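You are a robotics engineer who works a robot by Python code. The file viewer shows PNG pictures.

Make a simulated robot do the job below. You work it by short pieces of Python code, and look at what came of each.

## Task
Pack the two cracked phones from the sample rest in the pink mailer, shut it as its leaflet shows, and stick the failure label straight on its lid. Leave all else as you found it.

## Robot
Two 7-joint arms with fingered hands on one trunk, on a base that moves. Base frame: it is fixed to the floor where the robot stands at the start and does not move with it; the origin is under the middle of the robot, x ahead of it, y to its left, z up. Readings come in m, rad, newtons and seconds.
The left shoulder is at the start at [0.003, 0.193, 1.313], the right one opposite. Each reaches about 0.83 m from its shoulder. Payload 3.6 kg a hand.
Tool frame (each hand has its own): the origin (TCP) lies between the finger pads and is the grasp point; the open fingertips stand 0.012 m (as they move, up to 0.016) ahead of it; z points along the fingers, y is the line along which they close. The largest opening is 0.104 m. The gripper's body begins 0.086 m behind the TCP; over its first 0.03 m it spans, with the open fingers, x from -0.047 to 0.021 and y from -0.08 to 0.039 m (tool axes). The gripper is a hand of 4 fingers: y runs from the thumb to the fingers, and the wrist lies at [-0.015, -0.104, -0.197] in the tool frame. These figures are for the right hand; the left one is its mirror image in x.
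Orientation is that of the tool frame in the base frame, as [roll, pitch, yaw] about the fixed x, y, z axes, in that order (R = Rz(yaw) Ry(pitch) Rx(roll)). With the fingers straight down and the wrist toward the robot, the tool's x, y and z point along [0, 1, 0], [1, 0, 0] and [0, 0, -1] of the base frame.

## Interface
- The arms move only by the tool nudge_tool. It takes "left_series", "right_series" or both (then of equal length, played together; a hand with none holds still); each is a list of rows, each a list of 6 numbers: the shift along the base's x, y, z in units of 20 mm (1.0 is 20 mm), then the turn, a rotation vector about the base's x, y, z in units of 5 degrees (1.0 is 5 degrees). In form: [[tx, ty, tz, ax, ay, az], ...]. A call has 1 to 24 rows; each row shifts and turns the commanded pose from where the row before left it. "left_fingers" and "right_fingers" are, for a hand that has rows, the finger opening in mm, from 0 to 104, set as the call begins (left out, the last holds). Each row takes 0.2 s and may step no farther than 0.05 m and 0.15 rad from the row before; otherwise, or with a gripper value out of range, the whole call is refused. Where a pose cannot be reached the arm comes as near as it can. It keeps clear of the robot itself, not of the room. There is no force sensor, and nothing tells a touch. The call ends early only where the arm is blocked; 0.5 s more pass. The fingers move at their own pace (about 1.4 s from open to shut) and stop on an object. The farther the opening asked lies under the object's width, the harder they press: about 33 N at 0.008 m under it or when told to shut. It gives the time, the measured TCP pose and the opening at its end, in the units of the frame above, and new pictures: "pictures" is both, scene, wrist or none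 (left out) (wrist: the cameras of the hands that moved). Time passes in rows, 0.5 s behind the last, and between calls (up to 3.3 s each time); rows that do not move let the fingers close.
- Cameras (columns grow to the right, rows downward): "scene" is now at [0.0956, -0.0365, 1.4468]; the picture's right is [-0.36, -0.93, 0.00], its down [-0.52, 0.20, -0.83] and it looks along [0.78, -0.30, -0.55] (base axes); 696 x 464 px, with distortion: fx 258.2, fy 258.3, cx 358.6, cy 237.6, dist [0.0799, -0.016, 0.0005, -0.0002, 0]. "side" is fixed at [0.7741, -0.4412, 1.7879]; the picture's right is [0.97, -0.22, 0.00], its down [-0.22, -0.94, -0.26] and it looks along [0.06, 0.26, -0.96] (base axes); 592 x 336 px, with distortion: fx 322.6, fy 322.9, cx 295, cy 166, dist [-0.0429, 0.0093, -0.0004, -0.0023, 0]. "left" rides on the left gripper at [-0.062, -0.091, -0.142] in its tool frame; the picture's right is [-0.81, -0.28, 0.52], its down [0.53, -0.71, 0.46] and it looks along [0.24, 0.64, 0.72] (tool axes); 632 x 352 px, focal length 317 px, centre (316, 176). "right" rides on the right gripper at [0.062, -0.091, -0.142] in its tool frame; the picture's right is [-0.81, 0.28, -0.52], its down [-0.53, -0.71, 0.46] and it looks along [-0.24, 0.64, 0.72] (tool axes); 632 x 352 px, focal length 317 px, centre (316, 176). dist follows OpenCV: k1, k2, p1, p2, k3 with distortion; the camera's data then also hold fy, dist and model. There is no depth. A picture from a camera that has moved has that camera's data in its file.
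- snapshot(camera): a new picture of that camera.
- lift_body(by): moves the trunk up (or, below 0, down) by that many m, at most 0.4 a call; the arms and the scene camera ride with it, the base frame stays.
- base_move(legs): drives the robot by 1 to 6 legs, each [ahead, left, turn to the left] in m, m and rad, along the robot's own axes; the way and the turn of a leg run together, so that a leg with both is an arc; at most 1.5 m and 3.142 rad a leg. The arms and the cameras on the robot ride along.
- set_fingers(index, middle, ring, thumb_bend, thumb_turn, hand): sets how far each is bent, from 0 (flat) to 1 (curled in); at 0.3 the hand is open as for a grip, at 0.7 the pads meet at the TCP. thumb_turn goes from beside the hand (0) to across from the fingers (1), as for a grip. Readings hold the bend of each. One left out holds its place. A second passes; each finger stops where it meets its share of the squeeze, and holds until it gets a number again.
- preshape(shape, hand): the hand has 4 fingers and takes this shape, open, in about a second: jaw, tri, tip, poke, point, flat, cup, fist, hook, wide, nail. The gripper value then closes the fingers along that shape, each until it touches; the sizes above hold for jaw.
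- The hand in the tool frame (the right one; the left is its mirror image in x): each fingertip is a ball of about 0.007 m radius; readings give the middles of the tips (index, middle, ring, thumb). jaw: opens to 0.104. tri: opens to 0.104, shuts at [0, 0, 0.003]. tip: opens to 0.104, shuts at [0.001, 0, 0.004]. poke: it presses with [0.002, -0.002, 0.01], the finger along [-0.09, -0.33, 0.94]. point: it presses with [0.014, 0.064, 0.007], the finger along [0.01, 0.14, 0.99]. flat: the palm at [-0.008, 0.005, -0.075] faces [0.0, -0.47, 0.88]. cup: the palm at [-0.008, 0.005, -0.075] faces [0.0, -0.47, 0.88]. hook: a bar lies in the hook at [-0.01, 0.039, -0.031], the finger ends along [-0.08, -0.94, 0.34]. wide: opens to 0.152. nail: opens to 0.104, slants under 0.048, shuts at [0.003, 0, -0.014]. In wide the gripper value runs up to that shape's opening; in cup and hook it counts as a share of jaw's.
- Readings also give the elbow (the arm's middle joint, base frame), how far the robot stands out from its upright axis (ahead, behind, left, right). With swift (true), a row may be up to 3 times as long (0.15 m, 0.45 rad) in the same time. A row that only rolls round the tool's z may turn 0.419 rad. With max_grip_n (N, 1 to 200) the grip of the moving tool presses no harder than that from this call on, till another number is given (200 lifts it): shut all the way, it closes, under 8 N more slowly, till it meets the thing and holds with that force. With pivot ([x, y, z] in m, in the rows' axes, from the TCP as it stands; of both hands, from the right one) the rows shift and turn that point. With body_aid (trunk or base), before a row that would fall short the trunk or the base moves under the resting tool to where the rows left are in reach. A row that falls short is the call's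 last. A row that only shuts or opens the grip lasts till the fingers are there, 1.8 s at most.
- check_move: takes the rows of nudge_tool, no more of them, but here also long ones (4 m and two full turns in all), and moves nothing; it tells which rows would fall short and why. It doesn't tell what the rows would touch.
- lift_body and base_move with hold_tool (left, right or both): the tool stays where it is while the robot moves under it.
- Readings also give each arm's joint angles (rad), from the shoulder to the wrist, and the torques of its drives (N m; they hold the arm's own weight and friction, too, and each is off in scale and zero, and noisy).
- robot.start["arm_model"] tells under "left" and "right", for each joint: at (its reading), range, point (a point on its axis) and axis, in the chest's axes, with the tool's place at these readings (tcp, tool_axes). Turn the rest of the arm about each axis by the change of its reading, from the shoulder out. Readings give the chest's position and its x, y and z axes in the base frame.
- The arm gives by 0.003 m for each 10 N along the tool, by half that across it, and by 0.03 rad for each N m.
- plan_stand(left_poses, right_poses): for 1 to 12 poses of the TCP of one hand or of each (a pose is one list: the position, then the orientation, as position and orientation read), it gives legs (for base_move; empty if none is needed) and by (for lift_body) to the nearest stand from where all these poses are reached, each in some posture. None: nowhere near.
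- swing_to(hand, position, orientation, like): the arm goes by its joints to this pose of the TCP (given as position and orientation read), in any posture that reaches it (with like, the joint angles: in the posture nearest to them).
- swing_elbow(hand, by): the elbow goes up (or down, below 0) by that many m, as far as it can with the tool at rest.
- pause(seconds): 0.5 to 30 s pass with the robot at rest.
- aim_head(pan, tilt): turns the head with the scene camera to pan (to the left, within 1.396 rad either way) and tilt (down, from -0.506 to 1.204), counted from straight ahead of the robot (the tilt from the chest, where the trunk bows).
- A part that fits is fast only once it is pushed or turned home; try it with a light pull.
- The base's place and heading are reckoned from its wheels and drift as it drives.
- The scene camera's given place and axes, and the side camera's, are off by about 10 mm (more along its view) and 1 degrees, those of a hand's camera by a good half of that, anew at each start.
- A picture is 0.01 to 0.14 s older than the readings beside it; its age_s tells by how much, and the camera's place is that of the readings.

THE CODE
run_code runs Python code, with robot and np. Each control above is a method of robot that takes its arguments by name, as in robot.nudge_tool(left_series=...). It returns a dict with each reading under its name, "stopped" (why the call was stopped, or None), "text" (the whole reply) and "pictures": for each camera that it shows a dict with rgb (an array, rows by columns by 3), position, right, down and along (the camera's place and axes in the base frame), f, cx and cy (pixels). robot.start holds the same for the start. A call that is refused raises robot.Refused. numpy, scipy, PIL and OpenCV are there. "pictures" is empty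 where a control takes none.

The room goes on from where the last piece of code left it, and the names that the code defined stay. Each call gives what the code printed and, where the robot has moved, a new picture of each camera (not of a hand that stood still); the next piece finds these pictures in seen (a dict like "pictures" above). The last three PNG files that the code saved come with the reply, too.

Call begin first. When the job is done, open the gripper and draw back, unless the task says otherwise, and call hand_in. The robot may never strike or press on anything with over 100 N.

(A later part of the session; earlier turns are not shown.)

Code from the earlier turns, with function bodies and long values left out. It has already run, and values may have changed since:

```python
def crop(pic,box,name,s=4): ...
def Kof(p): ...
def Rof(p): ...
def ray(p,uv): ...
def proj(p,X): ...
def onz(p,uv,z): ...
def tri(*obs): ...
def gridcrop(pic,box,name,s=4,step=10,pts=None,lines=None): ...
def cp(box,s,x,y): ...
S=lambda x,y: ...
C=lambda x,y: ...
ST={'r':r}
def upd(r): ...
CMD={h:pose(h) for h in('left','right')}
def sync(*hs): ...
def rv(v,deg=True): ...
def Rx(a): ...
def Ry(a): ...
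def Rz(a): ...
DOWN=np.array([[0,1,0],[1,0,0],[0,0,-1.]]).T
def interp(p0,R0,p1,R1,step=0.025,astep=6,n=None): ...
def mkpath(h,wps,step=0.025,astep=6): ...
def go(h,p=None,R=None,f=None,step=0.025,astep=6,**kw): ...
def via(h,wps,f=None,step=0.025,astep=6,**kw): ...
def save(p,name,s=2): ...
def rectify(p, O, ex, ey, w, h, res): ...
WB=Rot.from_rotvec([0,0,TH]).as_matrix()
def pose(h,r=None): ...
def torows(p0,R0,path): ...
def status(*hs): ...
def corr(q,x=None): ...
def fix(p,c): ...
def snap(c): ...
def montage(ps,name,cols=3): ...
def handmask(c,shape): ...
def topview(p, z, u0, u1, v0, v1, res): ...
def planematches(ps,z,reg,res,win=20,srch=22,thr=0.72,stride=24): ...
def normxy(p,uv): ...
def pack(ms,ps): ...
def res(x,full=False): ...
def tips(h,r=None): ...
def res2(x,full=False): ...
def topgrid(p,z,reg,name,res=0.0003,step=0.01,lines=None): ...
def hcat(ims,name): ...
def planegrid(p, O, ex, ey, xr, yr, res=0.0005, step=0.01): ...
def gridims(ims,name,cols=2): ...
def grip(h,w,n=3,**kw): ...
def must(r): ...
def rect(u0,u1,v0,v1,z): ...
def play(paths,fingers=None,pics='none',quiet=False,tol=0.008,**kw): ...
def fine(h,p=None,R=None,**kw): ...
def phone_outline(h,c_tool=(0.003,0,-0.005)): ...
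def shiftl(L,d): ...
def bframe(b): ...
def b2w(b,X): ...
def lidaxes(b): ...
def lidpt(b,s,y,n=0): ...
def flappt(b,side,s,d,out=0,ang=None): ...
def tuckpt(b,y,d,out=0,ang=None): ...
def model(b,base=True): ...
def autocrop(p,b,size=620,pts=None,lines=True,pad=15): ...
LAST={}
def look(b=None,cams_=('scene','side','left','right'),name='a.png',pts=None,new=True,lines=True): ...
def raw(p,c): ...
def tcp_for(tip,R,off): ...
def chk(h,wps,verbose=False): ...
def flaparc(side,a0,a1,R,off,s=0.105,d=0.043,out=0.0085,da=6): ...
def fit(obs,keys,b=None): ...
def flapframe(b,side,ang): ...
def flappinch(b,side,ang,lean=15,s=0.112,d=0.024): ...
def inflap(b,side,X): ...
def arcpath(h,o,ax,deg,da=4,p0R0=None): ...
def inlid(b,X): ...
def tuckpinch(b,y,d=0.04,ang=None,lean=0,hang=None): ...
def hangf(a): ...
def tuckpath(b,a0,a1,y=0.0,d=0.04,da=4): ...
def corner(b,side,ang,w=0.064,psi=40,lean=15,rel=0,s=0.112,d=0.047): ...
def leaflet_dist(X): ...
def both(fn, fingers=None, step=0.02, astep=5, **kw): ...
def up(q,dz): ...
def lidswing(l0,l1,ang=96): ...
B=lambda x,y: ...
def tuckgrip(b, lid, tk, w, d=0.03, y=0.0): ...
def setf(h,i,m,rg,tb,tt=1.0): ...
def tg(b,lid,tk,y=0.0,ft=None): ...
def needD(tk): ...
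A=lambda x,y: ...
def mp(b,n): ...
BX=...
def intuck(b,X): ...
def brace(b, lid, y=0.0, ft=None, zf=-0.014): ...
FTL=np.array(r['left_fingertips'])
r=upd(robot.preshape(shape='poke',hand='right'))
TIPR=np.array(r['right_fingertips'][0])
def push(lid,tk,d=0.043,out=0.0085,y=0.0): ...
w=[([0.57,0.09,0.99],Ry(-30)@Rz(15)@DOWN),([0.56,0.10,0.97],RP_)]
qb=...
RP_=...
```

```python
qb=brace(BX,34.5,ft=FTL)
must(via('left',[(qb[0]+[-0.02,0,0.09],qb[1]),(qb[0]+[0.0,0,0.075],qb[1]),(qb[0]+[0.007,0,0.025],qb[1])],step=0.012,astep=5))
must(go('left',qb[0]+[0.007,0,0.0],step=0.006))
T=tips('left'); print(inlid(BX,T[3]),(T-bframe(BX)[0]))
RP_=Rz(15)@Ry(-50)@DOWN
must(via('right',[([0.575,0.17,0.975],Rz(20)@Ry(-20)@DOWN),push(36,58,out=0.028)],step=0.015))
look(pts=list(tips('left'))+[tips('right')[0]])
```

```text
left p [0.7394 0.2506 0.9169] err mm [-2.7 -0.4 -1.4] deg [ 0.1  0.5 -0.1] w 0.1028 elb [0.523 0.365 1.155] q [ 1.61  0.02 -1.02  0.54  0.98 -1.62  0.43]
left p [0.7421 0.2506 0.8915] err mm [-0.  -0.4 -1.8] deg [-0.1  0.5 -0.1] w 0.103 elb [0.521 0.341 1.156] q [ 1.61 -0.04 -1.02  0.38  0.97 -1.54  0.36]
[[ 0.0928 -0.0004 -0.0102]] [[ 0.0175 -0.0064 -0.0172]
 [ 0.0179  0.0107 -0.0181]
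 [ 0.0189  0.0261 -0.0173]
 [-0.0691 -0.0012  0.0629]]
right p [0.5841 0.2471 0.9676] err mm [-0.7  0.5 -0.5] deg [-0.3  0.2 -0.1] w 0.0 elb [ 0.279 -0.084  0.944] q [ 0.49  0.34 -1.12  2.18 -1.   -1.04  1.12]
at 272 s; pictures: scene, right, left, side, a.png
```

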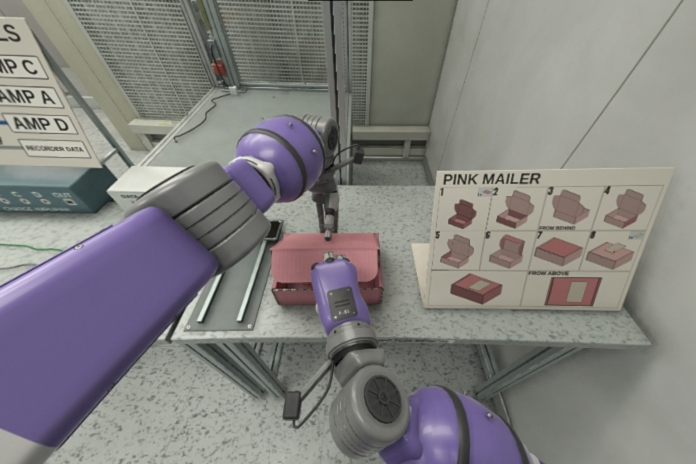

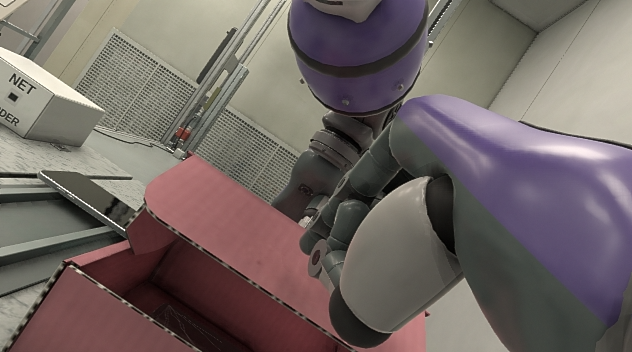

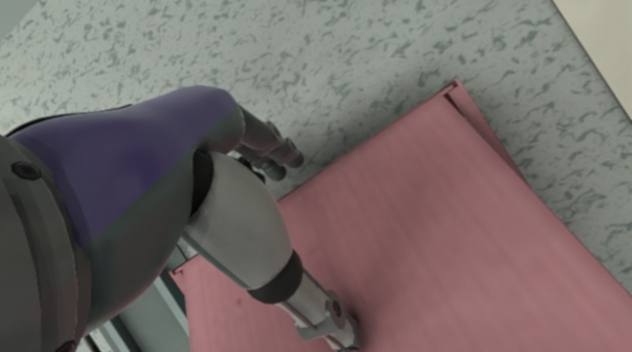

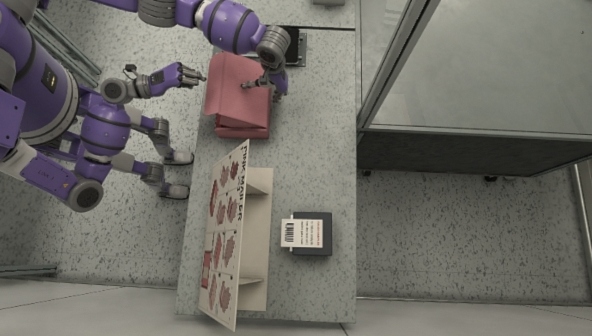

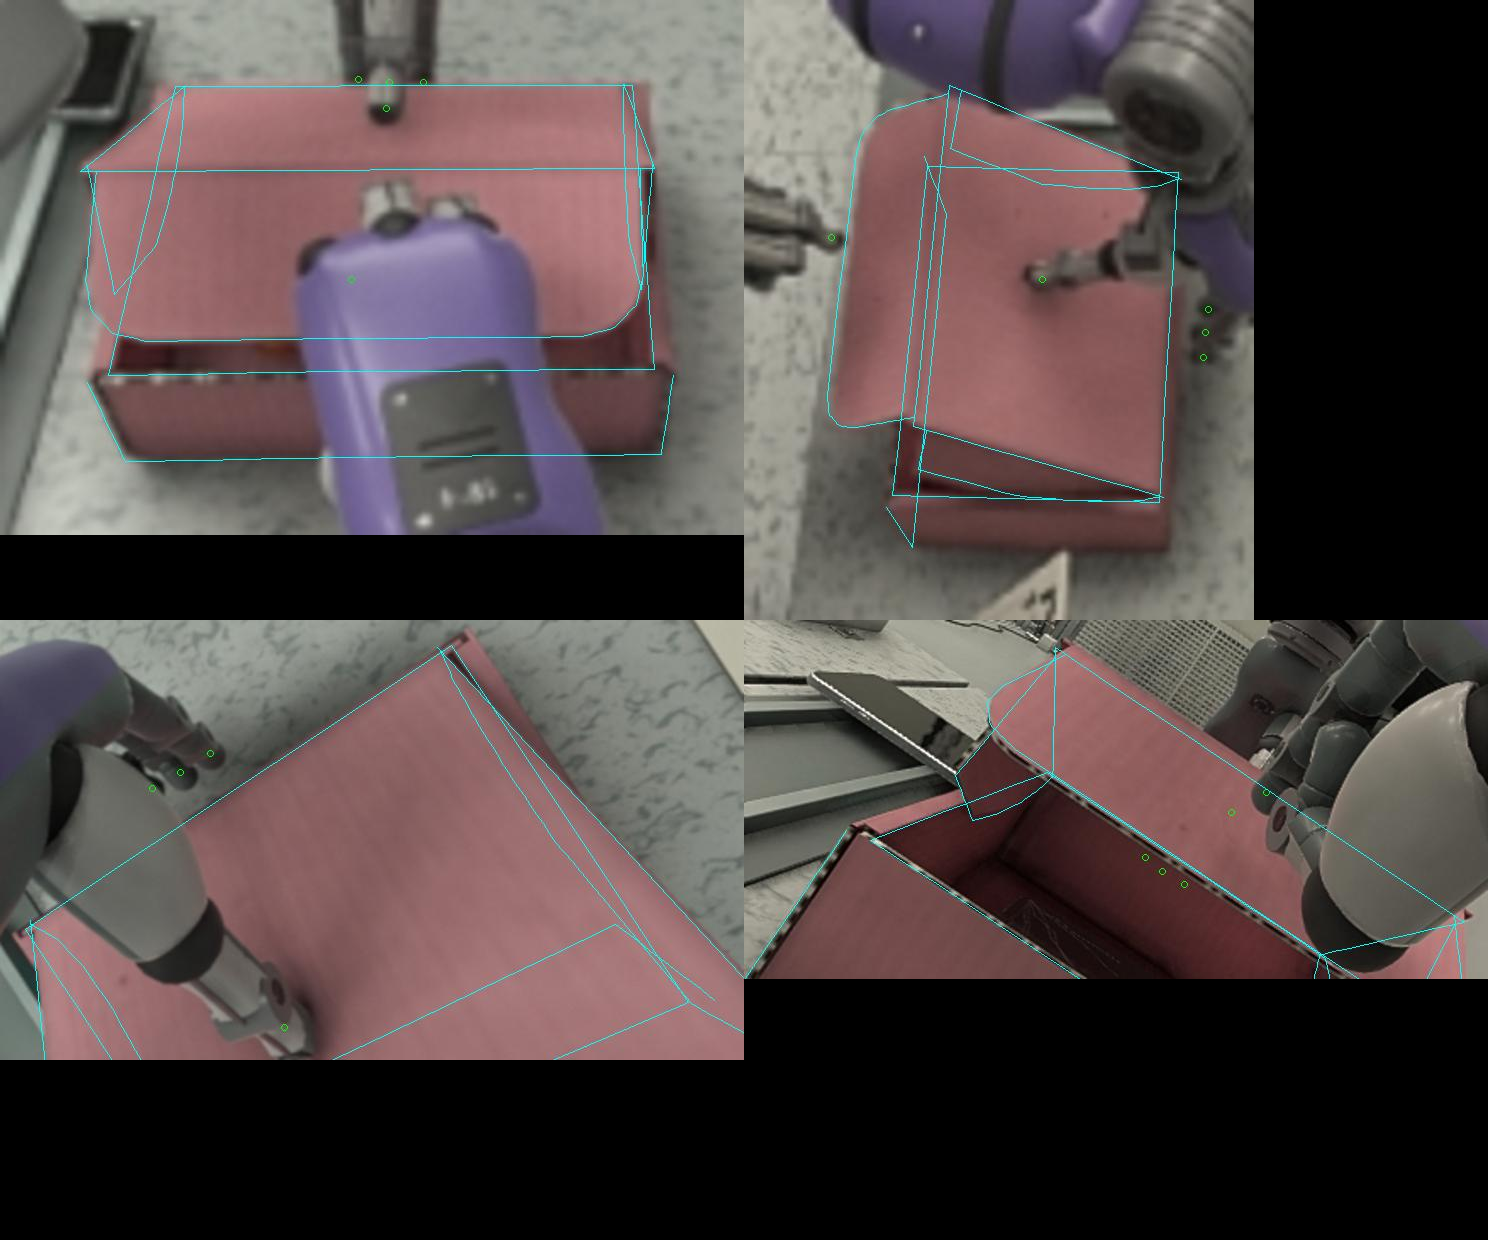

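```python
qb=brace(BX,34.5,ft=FTL)
must(go('left',qb[0]+[-0.001,0,0.002],step=0.003))
T=tips('left'); print(inlid(BX,T[3]),(T-bframe(BX)[0]))
YP=0.004
must(via('right',[push(34,58,y=YP)]+[push(34,t,y=YP) for t in np.linspace(62,86,7)],step=0.005))
BX.update(lid=33.5,tk=86)
look(pts=list(tips('left'))+[tips('right')[0]])
print(ST['r']['right_fingertips'][0],intuck(BX,tips('right')[0]))
```

```text
left p [0.733  0.2503 0.894 ] err mm [-1.2 -0.7 -1.3] deg [-0.1  0.6 -0.2] w 0.0999 elb [0.519 0.372 1.145] q [ 1.58  0.04 -1.1   0.57  1.05 -1.58  0.46]
[[ 0.0988 -0.0028 -0.0044]] [[ 0.0083 -0.0068 -0.0148]
 [ 0.0087  0.0103 -0.0157]
 [ 0.0098  0.0257 -0.0149]
 [-0.0773 -0.0037  0.0616]]
right p [0.5969 0.2521 0.9244] err mm [-2.   1.3 -0.7] deg [-0.3  0.3 -0. ] w 0.0 elb [ 0.274 -0.081  0.94 ] q [ 0.48  0.32 -1.1   2.03 -1.09 -0.95  1.26]
[0.0021, 0.0012, 0.0029] [0.0463 0.0112]
at 276 s; pictures: scene, right, left, side, a.png
```

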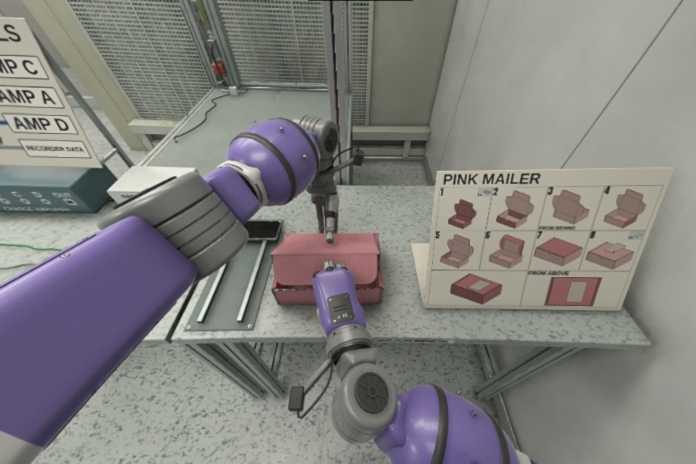

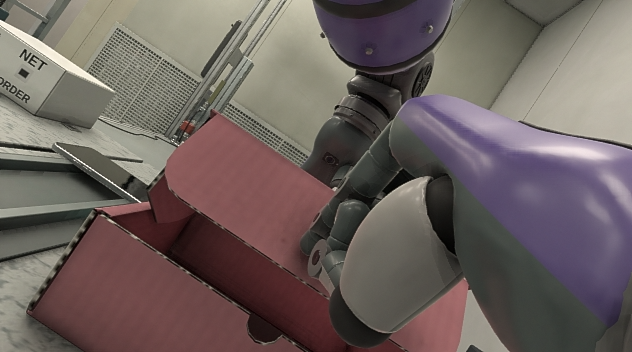

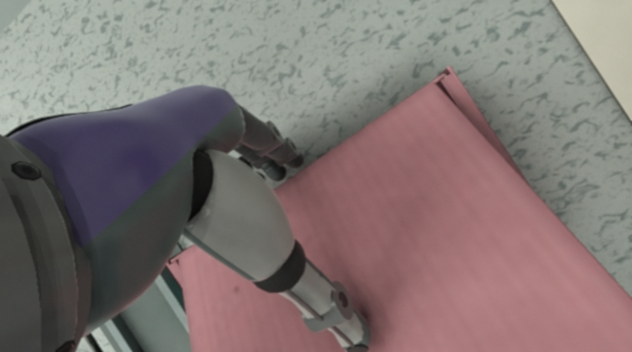

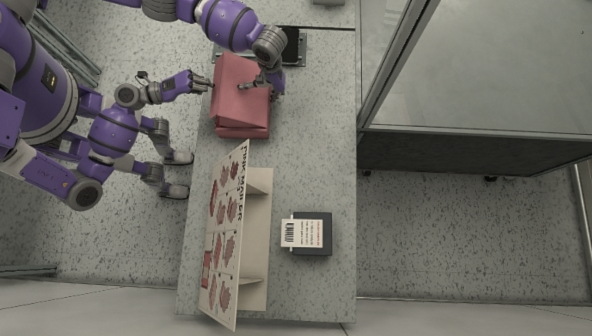

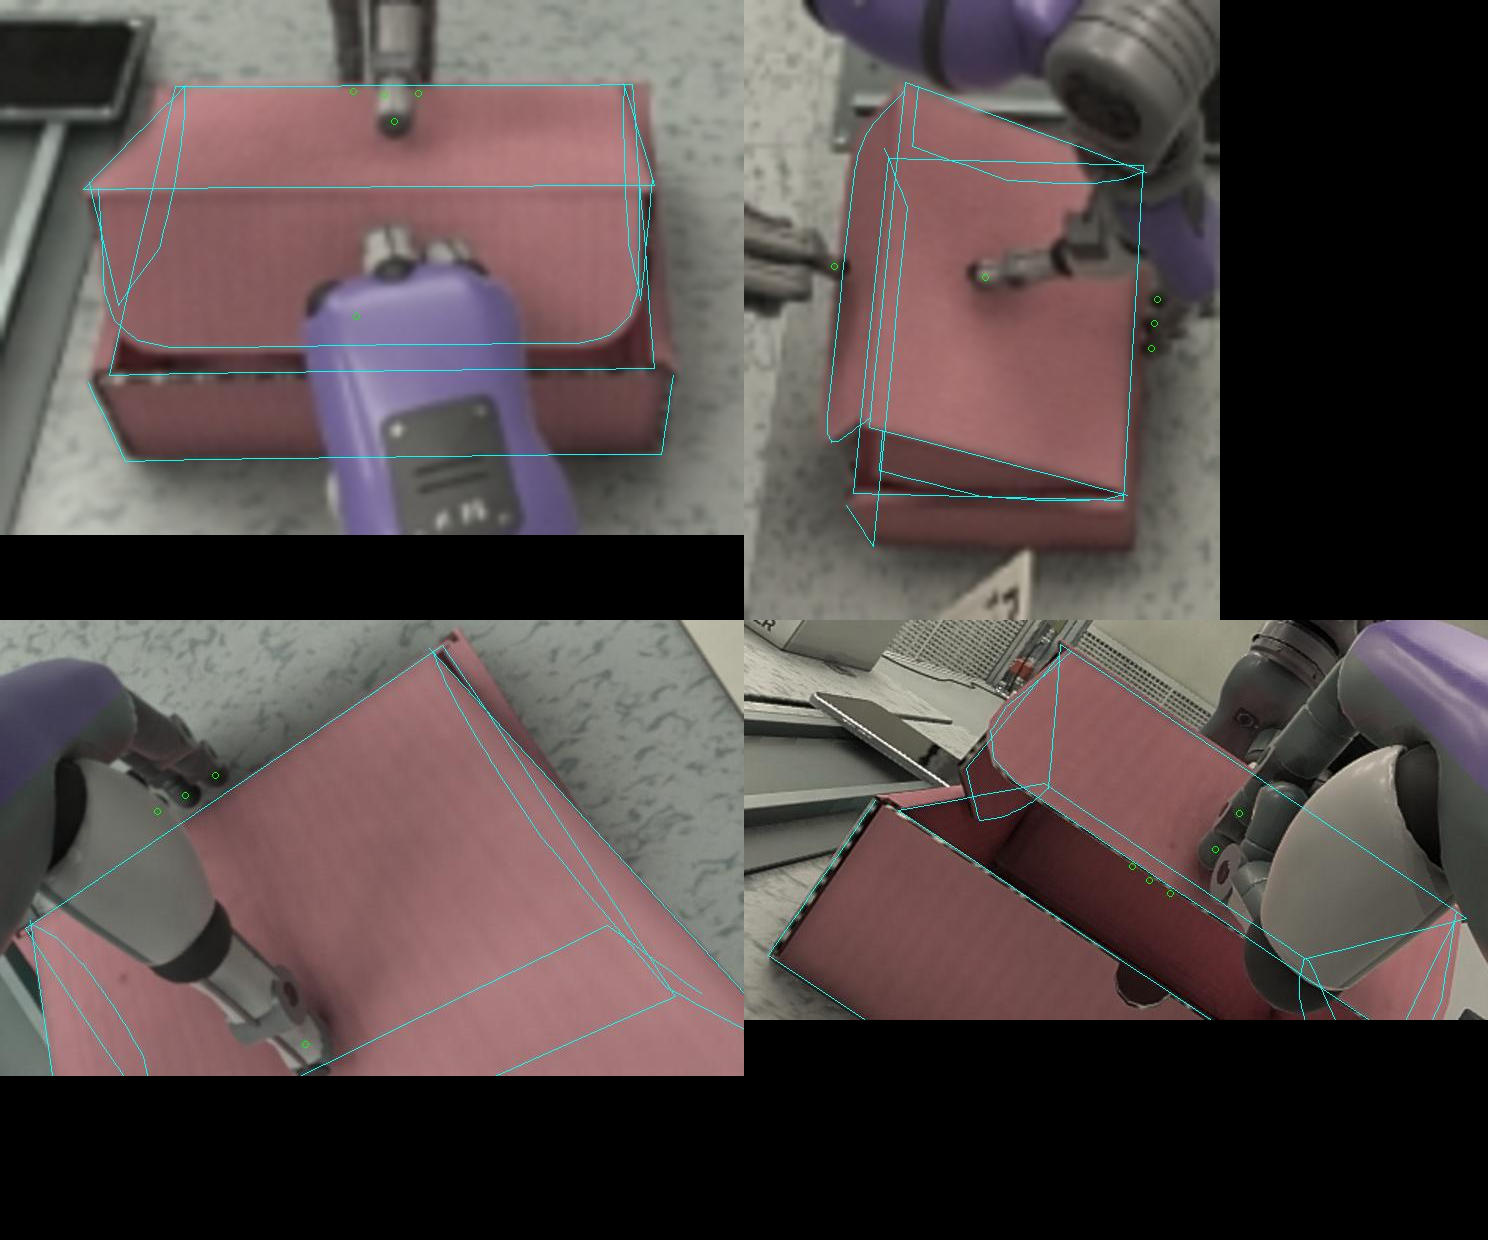

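```python
must(via('right',[push(33,t,d=0.041,y=YP) for t in np.linspace(90,110,6)],step=0.005))
BX.update(lid=32.5,tk=106)
look(pts=list(tips('left'))+[tips('right')[0]])
print(ST['r']['right_fingertips'][0],intuck(BX,tips('right')[0]),(tips('left')-bframe(BX)[0]))
gridcrop(LAST['right'],(0,80,400,352),'b.png',3.5)
```

```text
right p [0.6114 0.2515 0.9138] err mm [-1.6  0.6  0.3] deg [-0.3  0.3  0.1] w 0.0 elb [ 0.284 -0.082  0.943] q [ 0.51  0.32 -1.1   1.96 -1.09 -0.93  1.31]
[0.0027, -0.0006, 0.0035] [0.0445 0.0096] [[ 0.0085 -0.0041 -0.013 ]
 [ 0.0094  0.0129 -0.0161]
 [ 0.0116  0.0288 -0.0148]
 [-0.0774 -0.0035  0.0641]]
at 277 s; pictures: scene, right, left, side, a.png, b.png
```

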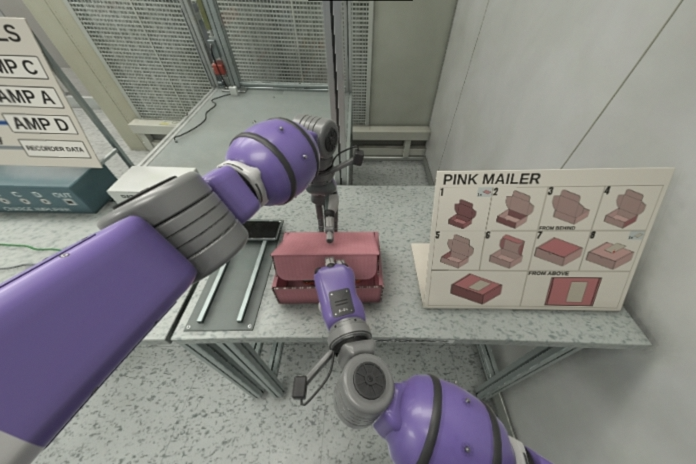

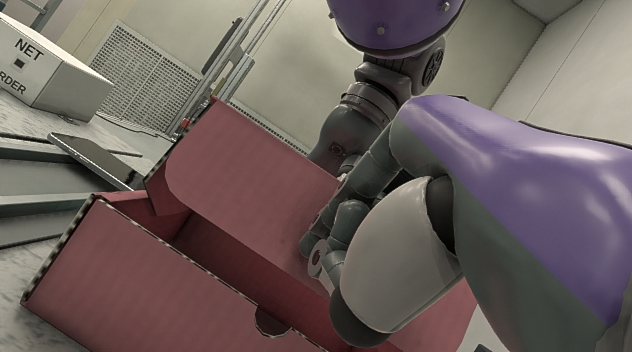

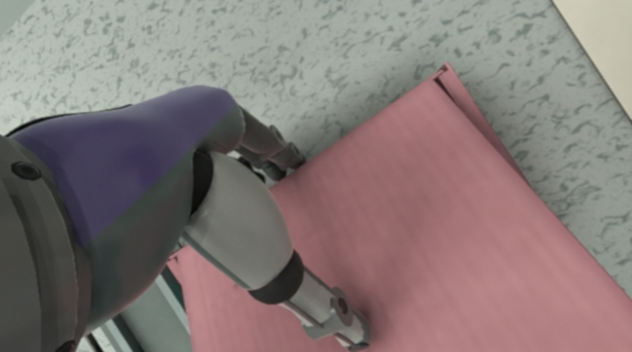

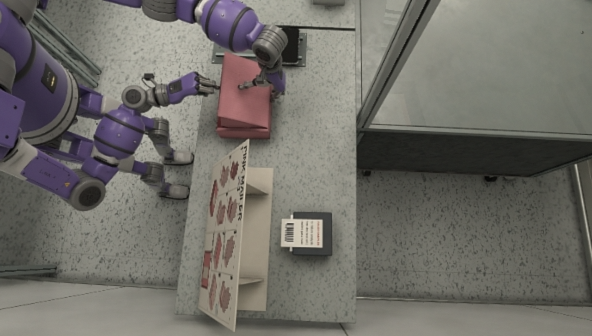

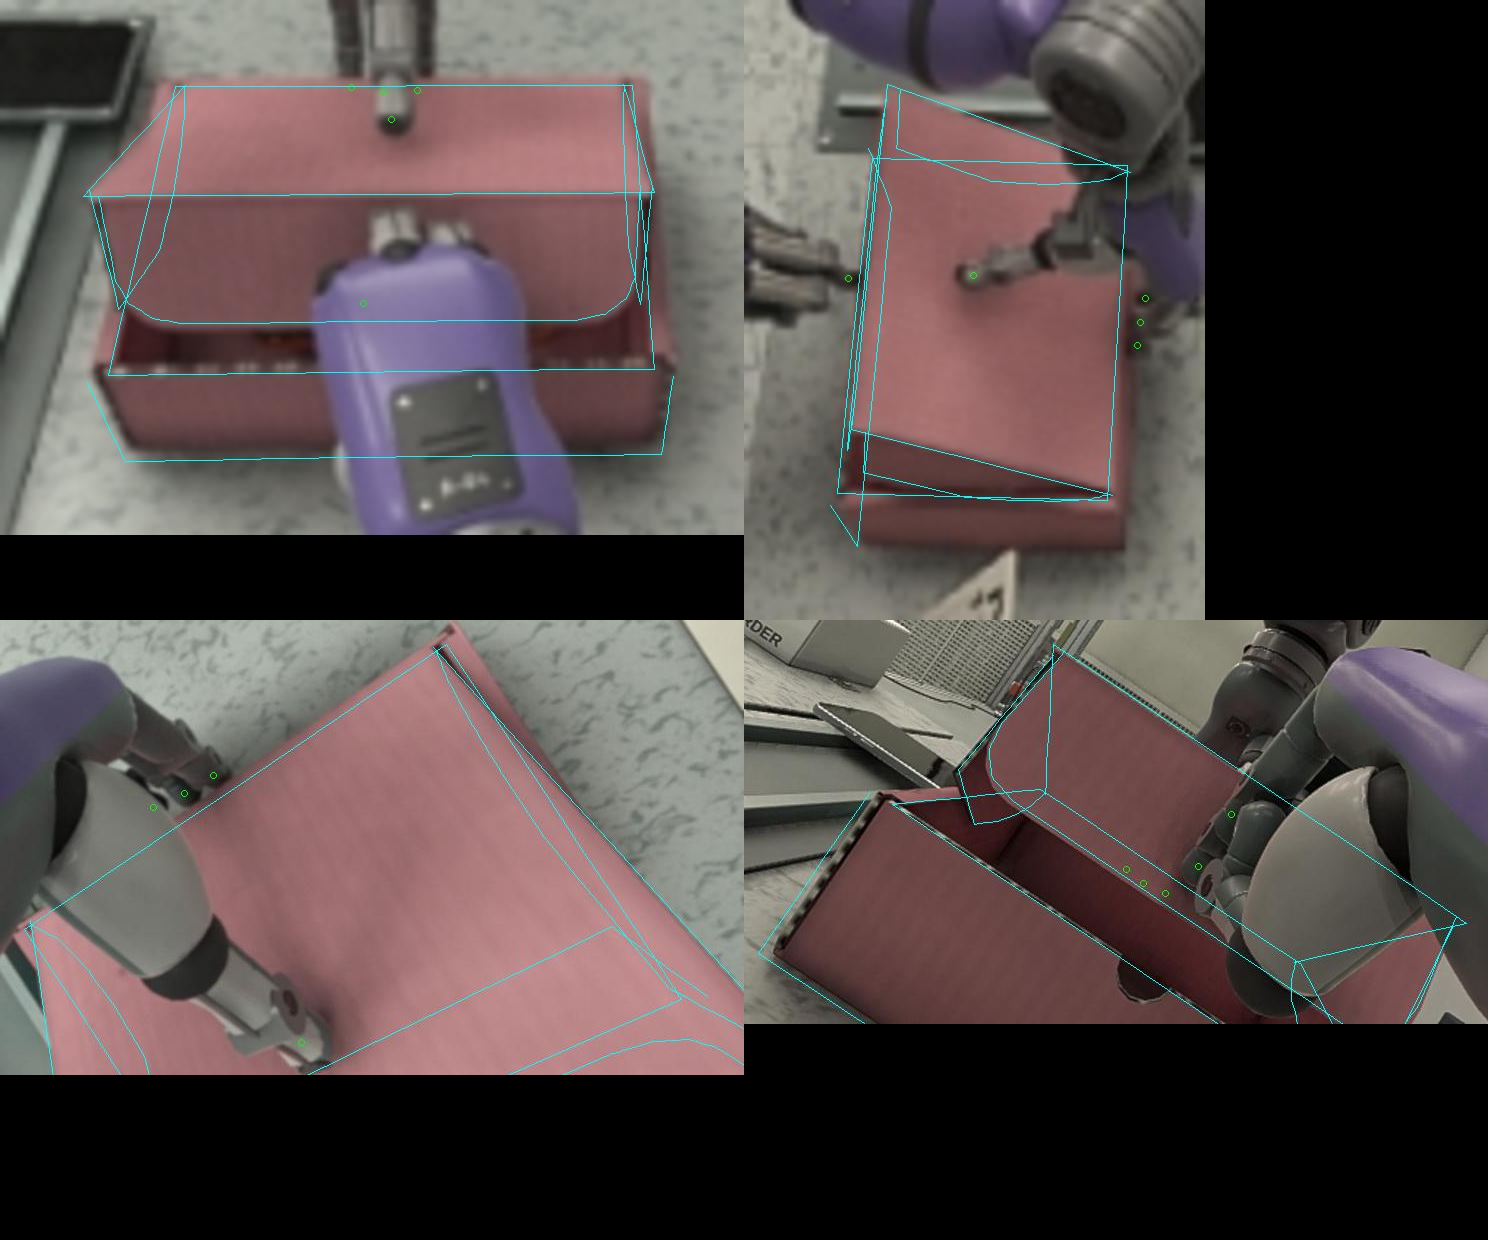

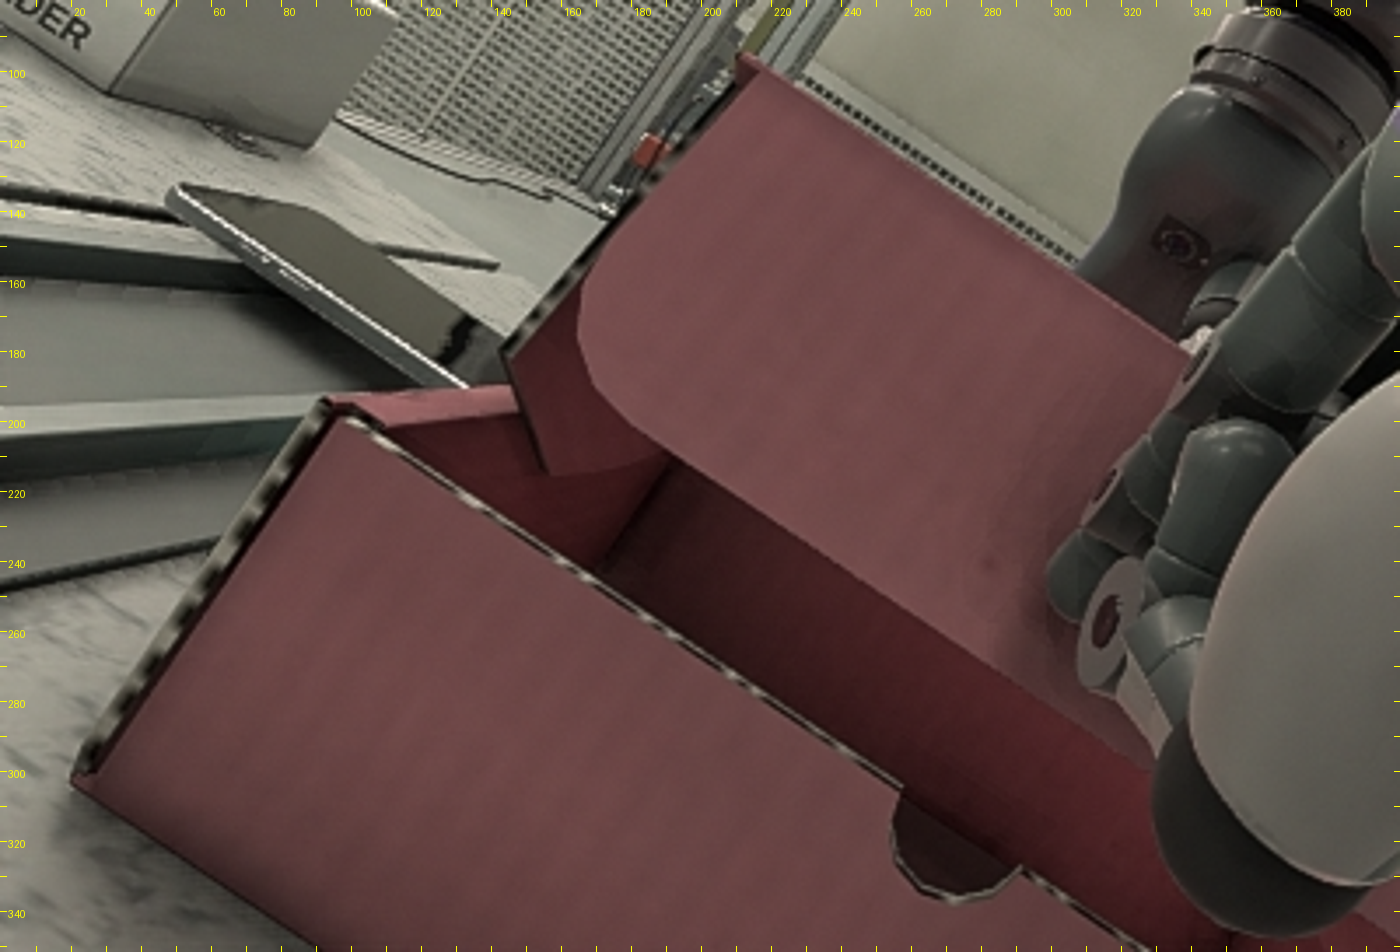

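```python
A=lambda x,y:cp((0,80),3.5,x,y); R_,L_=LAST['right'],LAST['left']
BX=fit([(R_,'FLt',A(338,413)),(R_,'FLb',A(90,790)),(R_,'LL',A(738,65)),(R_,'fl1',A(503,352)),(R_,'tL',A(635,425)),(L_,'HR',(437,76))],['u','lid','tk','fl'])
print(intuck(BX,tips('right')[0]),inlid(BX,tips('left')))
c=BX; print('tip radius',np.linalg.norm(((tuckpt(c,0,.062,0.0015)-bframe(c)[0]))))
```

```text
{'u': 0.7699, 'v': 0.2514, 'yaw': 0.655, 'lid': 31.4629, 'fl': 88.4791, 'fr': 91.6664, 'tk': 100.3769}
[[-0.9, -1.9], [-5.5, -3.0], [-0.2, -1.9], [-0.4, 0.5], [-0.0, 0.0], [-7.2, -2.6]]
[0.0438 0.0091] [[-0.0107 -0.0042  0.0087]
 [-0.0132  0.0128  0.0108]
 [-0.0146  0.0287  0.0085]
 [ 0.1028 -0.0025 -0.0123]]
tip radius 0.15815260465631326
at 277 s; pictures: none, as the robot has not moved
```

```python
must(via('right',[push(32.5,112,d=0.041,y=YP)],step=0.002))
offL=CMD['left'][0]-brace(BX,34.5,ft=FTL)[0]
def down2(l0,l1,tk=112):
    n=int(np.ceil(abs(l1-l0)/1.5)); ls=np.linspace(l0,l1,n+1)[1:]
    return play({'right':[push(l+1,tk,d=0.041,y=YP) for l in ls],'left':[(brace(BX,l+2,ft=FTL)[0]+offL,brace(BX,l+2,ft=FTL)[1]) for l in ls]})
must(down2(31.5,26))
BX.update(lid=26,tk=106)
look(pts=list(tips('left'))+[tips('right')[0]])
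print(intuck(BX,tips('right')[0]),inlid(BX,tips('left')[3]),(tips('left')-bframe(BX)[0]))
gridcrop(LAST['right'],(0,80,400,352),'b.png',3.5)
```

```text
right p [0.6155 0.2513 0.9115] err mm [-2.4  0.3 -0.1] deg [-0.2  0.4 -0. ] w 0.0 elb [ 0.288 -0.078  0.942] q [ 0.52  0.32 -1.09  1.95 -1.09 -0.92  1.32]
right p [0.6134 0.2509 0.8959] err mm [-0.9  0.  -1.4] deg [-0.3  0.3 -0. ] w 0.0 elb [ 0.28  -0.078  0.941] q [ 0.5   0.31 -1.1   1.9  -1.14 -0.9   1.38]
left p [0.7304 0.2521 0.8915] err mm [-0.   1.1  0.3] deg [0.2 0.2 0.1] w 0.101 elb [0.507 0.406 1.124] q [ 1.51  0.17 -1.11  0.88  1.   -1.56  0.61]
[0.0426 0.0072] [[ 0.1042 -0.0011 -0.0116]] [[ 0.0062 -0.0058 -0.012 ]
 [ 0.0054  0.0125 -0.0137]
 [ 0.009   0.0284 -0.0115]
 [-0.0885 -0.0021  0.0561]]
at 280 s; pictures: scene, right, left, side, a.png, b.png
```

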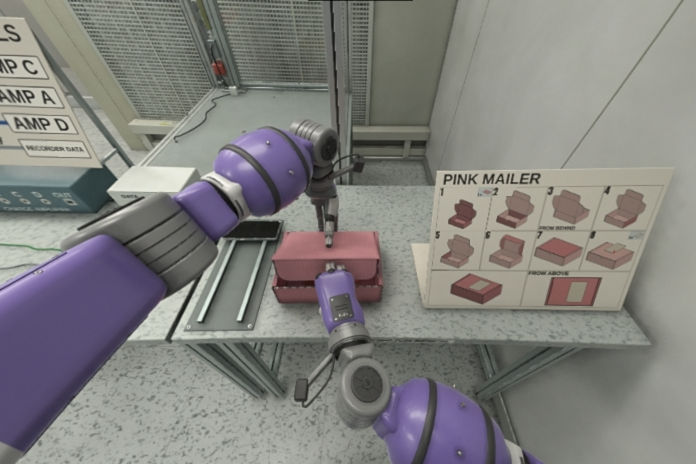

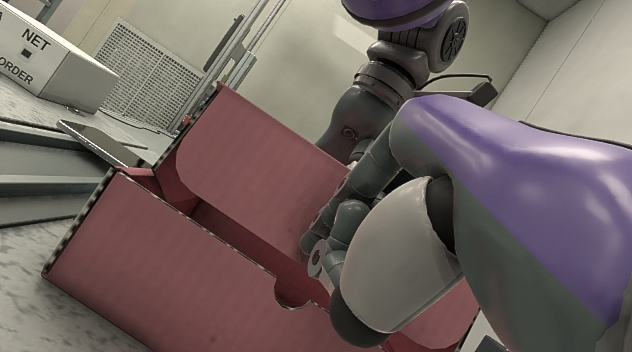

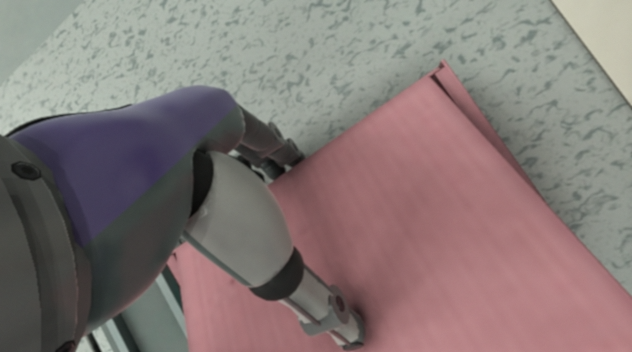

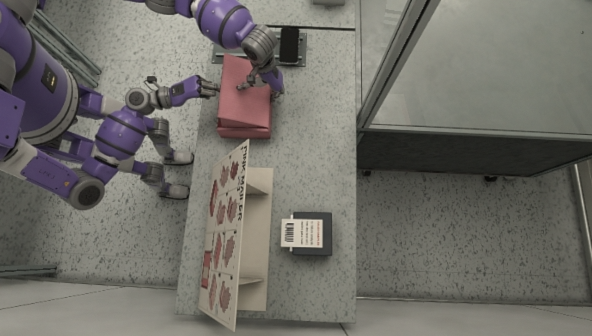

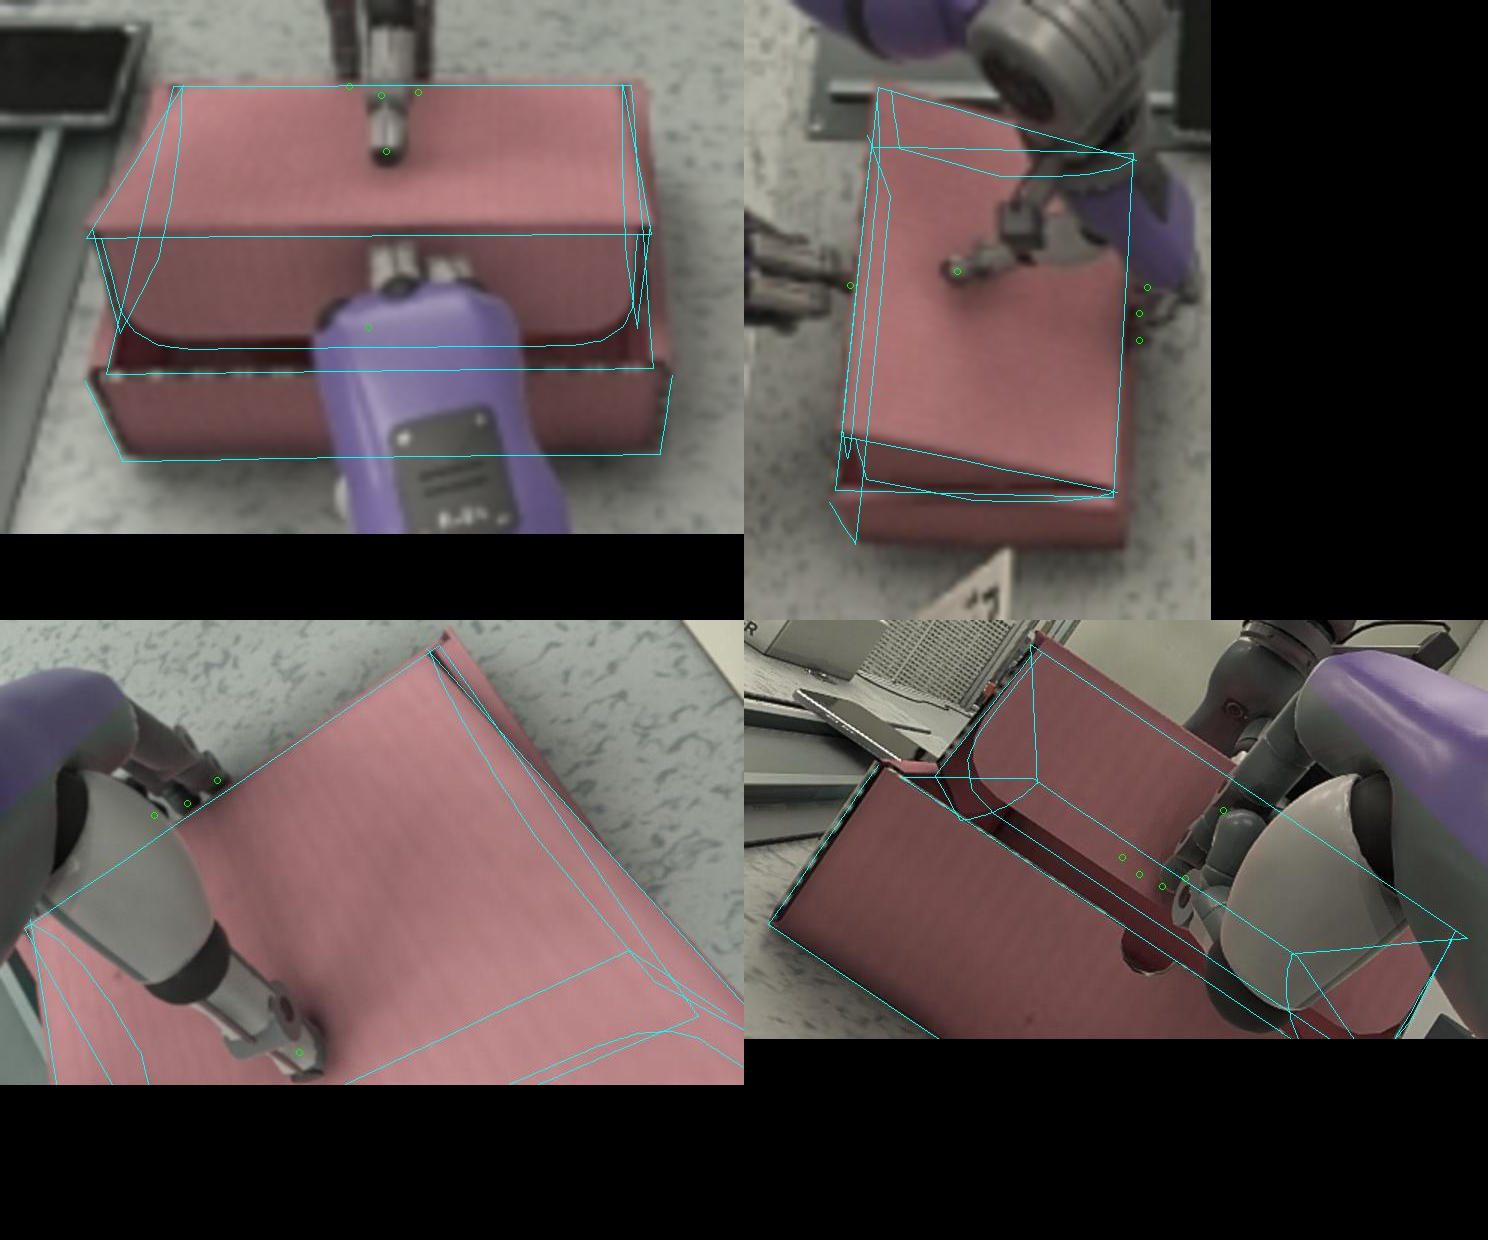

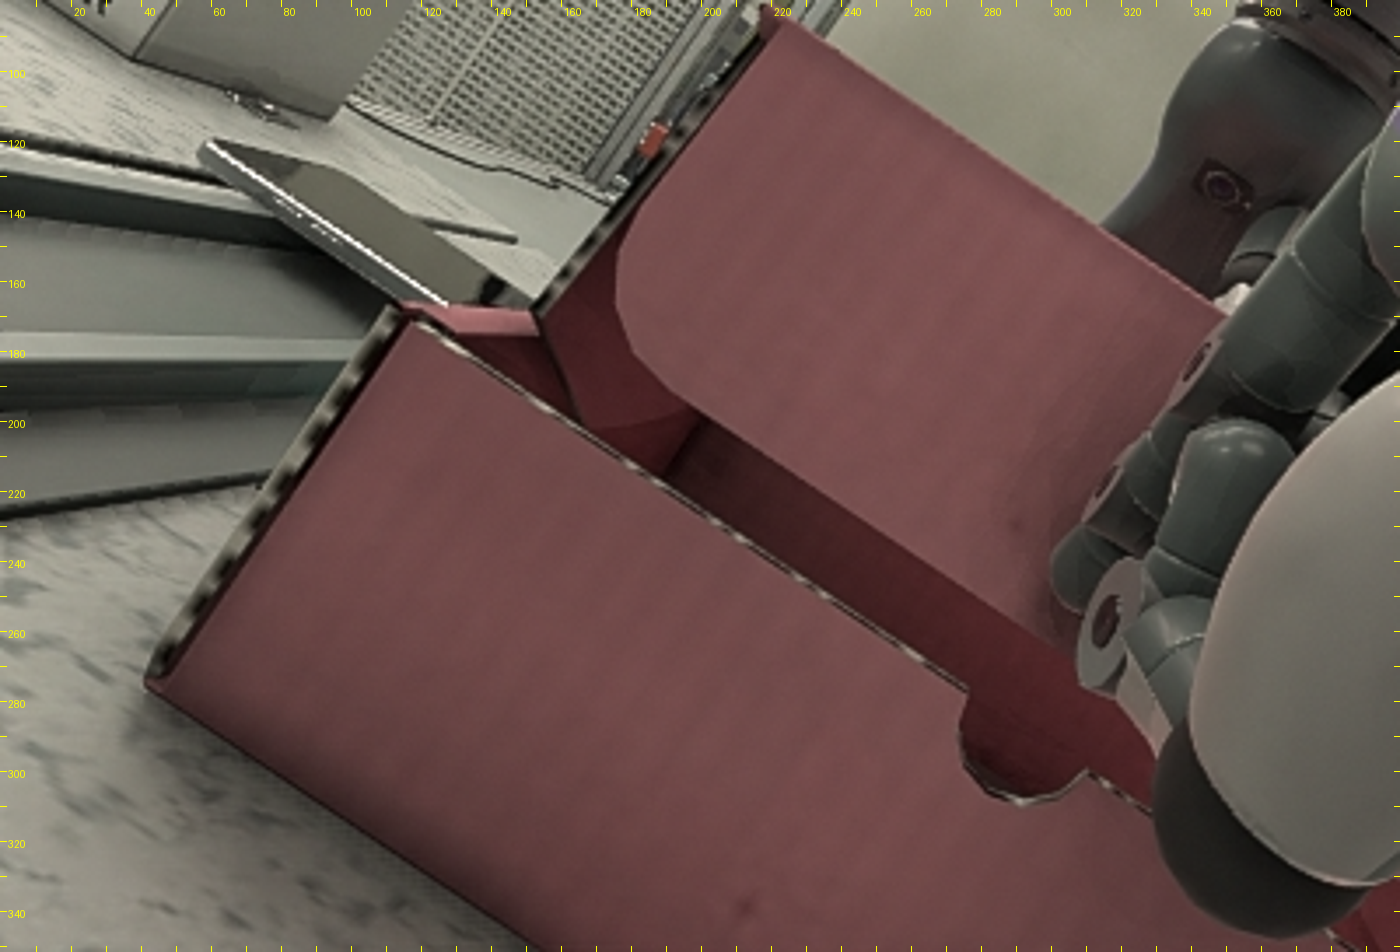

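```python
n=6
lsL=np.linspace(26,16,n+1)[1:]; lsR=np.linspace(26,21,n+1)[1:]
must(play({'right':[push(l+1,111,d=0.041,y=YP-0.002) for l in lsR],'left':[(brace(BX,l+2,ft=FTL)[0]+offL,brace(BX,l+2,ft=FTL)[1]) for l in lsL]}))
BX.update(lid=19,tk=105)
look(pts=list(tips('left'))+[tips('right')[0]])
print(intuck(BX,tips('right')[0]),inlid(BX,tips('left')[3]),(tips('left')-bframe(BX)[0]),tips('right')[0]-bframe(BX)[0])
gridcrop(LAST['right'],(0,50,400,352),'b.png',3.5)
```

```text
right p [0.6107 0.2493 0.8834] err mm [-0.8  0.4 -0.8] deg [-0.4  0.6 -0.2] w 0.0 elb [ 0.277 -0.08   0.94 ] q [ 0.48  0.32 -1.1   1.87 -1.18 -0.89  1.43]
left p [0.7262 0.2514 0.8846] err mm [0.6 0.5 0.5] deg [ 0.2  0.4 -0.1] w 0.1071 elb [0.493 0.443 1.101] q [ 1.44  0.28 -1.13  1.17  0.9  -1.51  0.75]
[0.0378 0.0083] [[ 0.1105  0.0014 -0.0116]] [[ 0.0067 -0.0073 -0.013 ]
 [ 0.0069  0.0098 -0.0129]
 [ 0.0096  0.0275 -0.0107]
 [-0.1007  0.0003  0.0469]] [-0.158  -0.0005  0.0135]
at 281 s; pictures: scene, right, left, side, a.png, b.png
```

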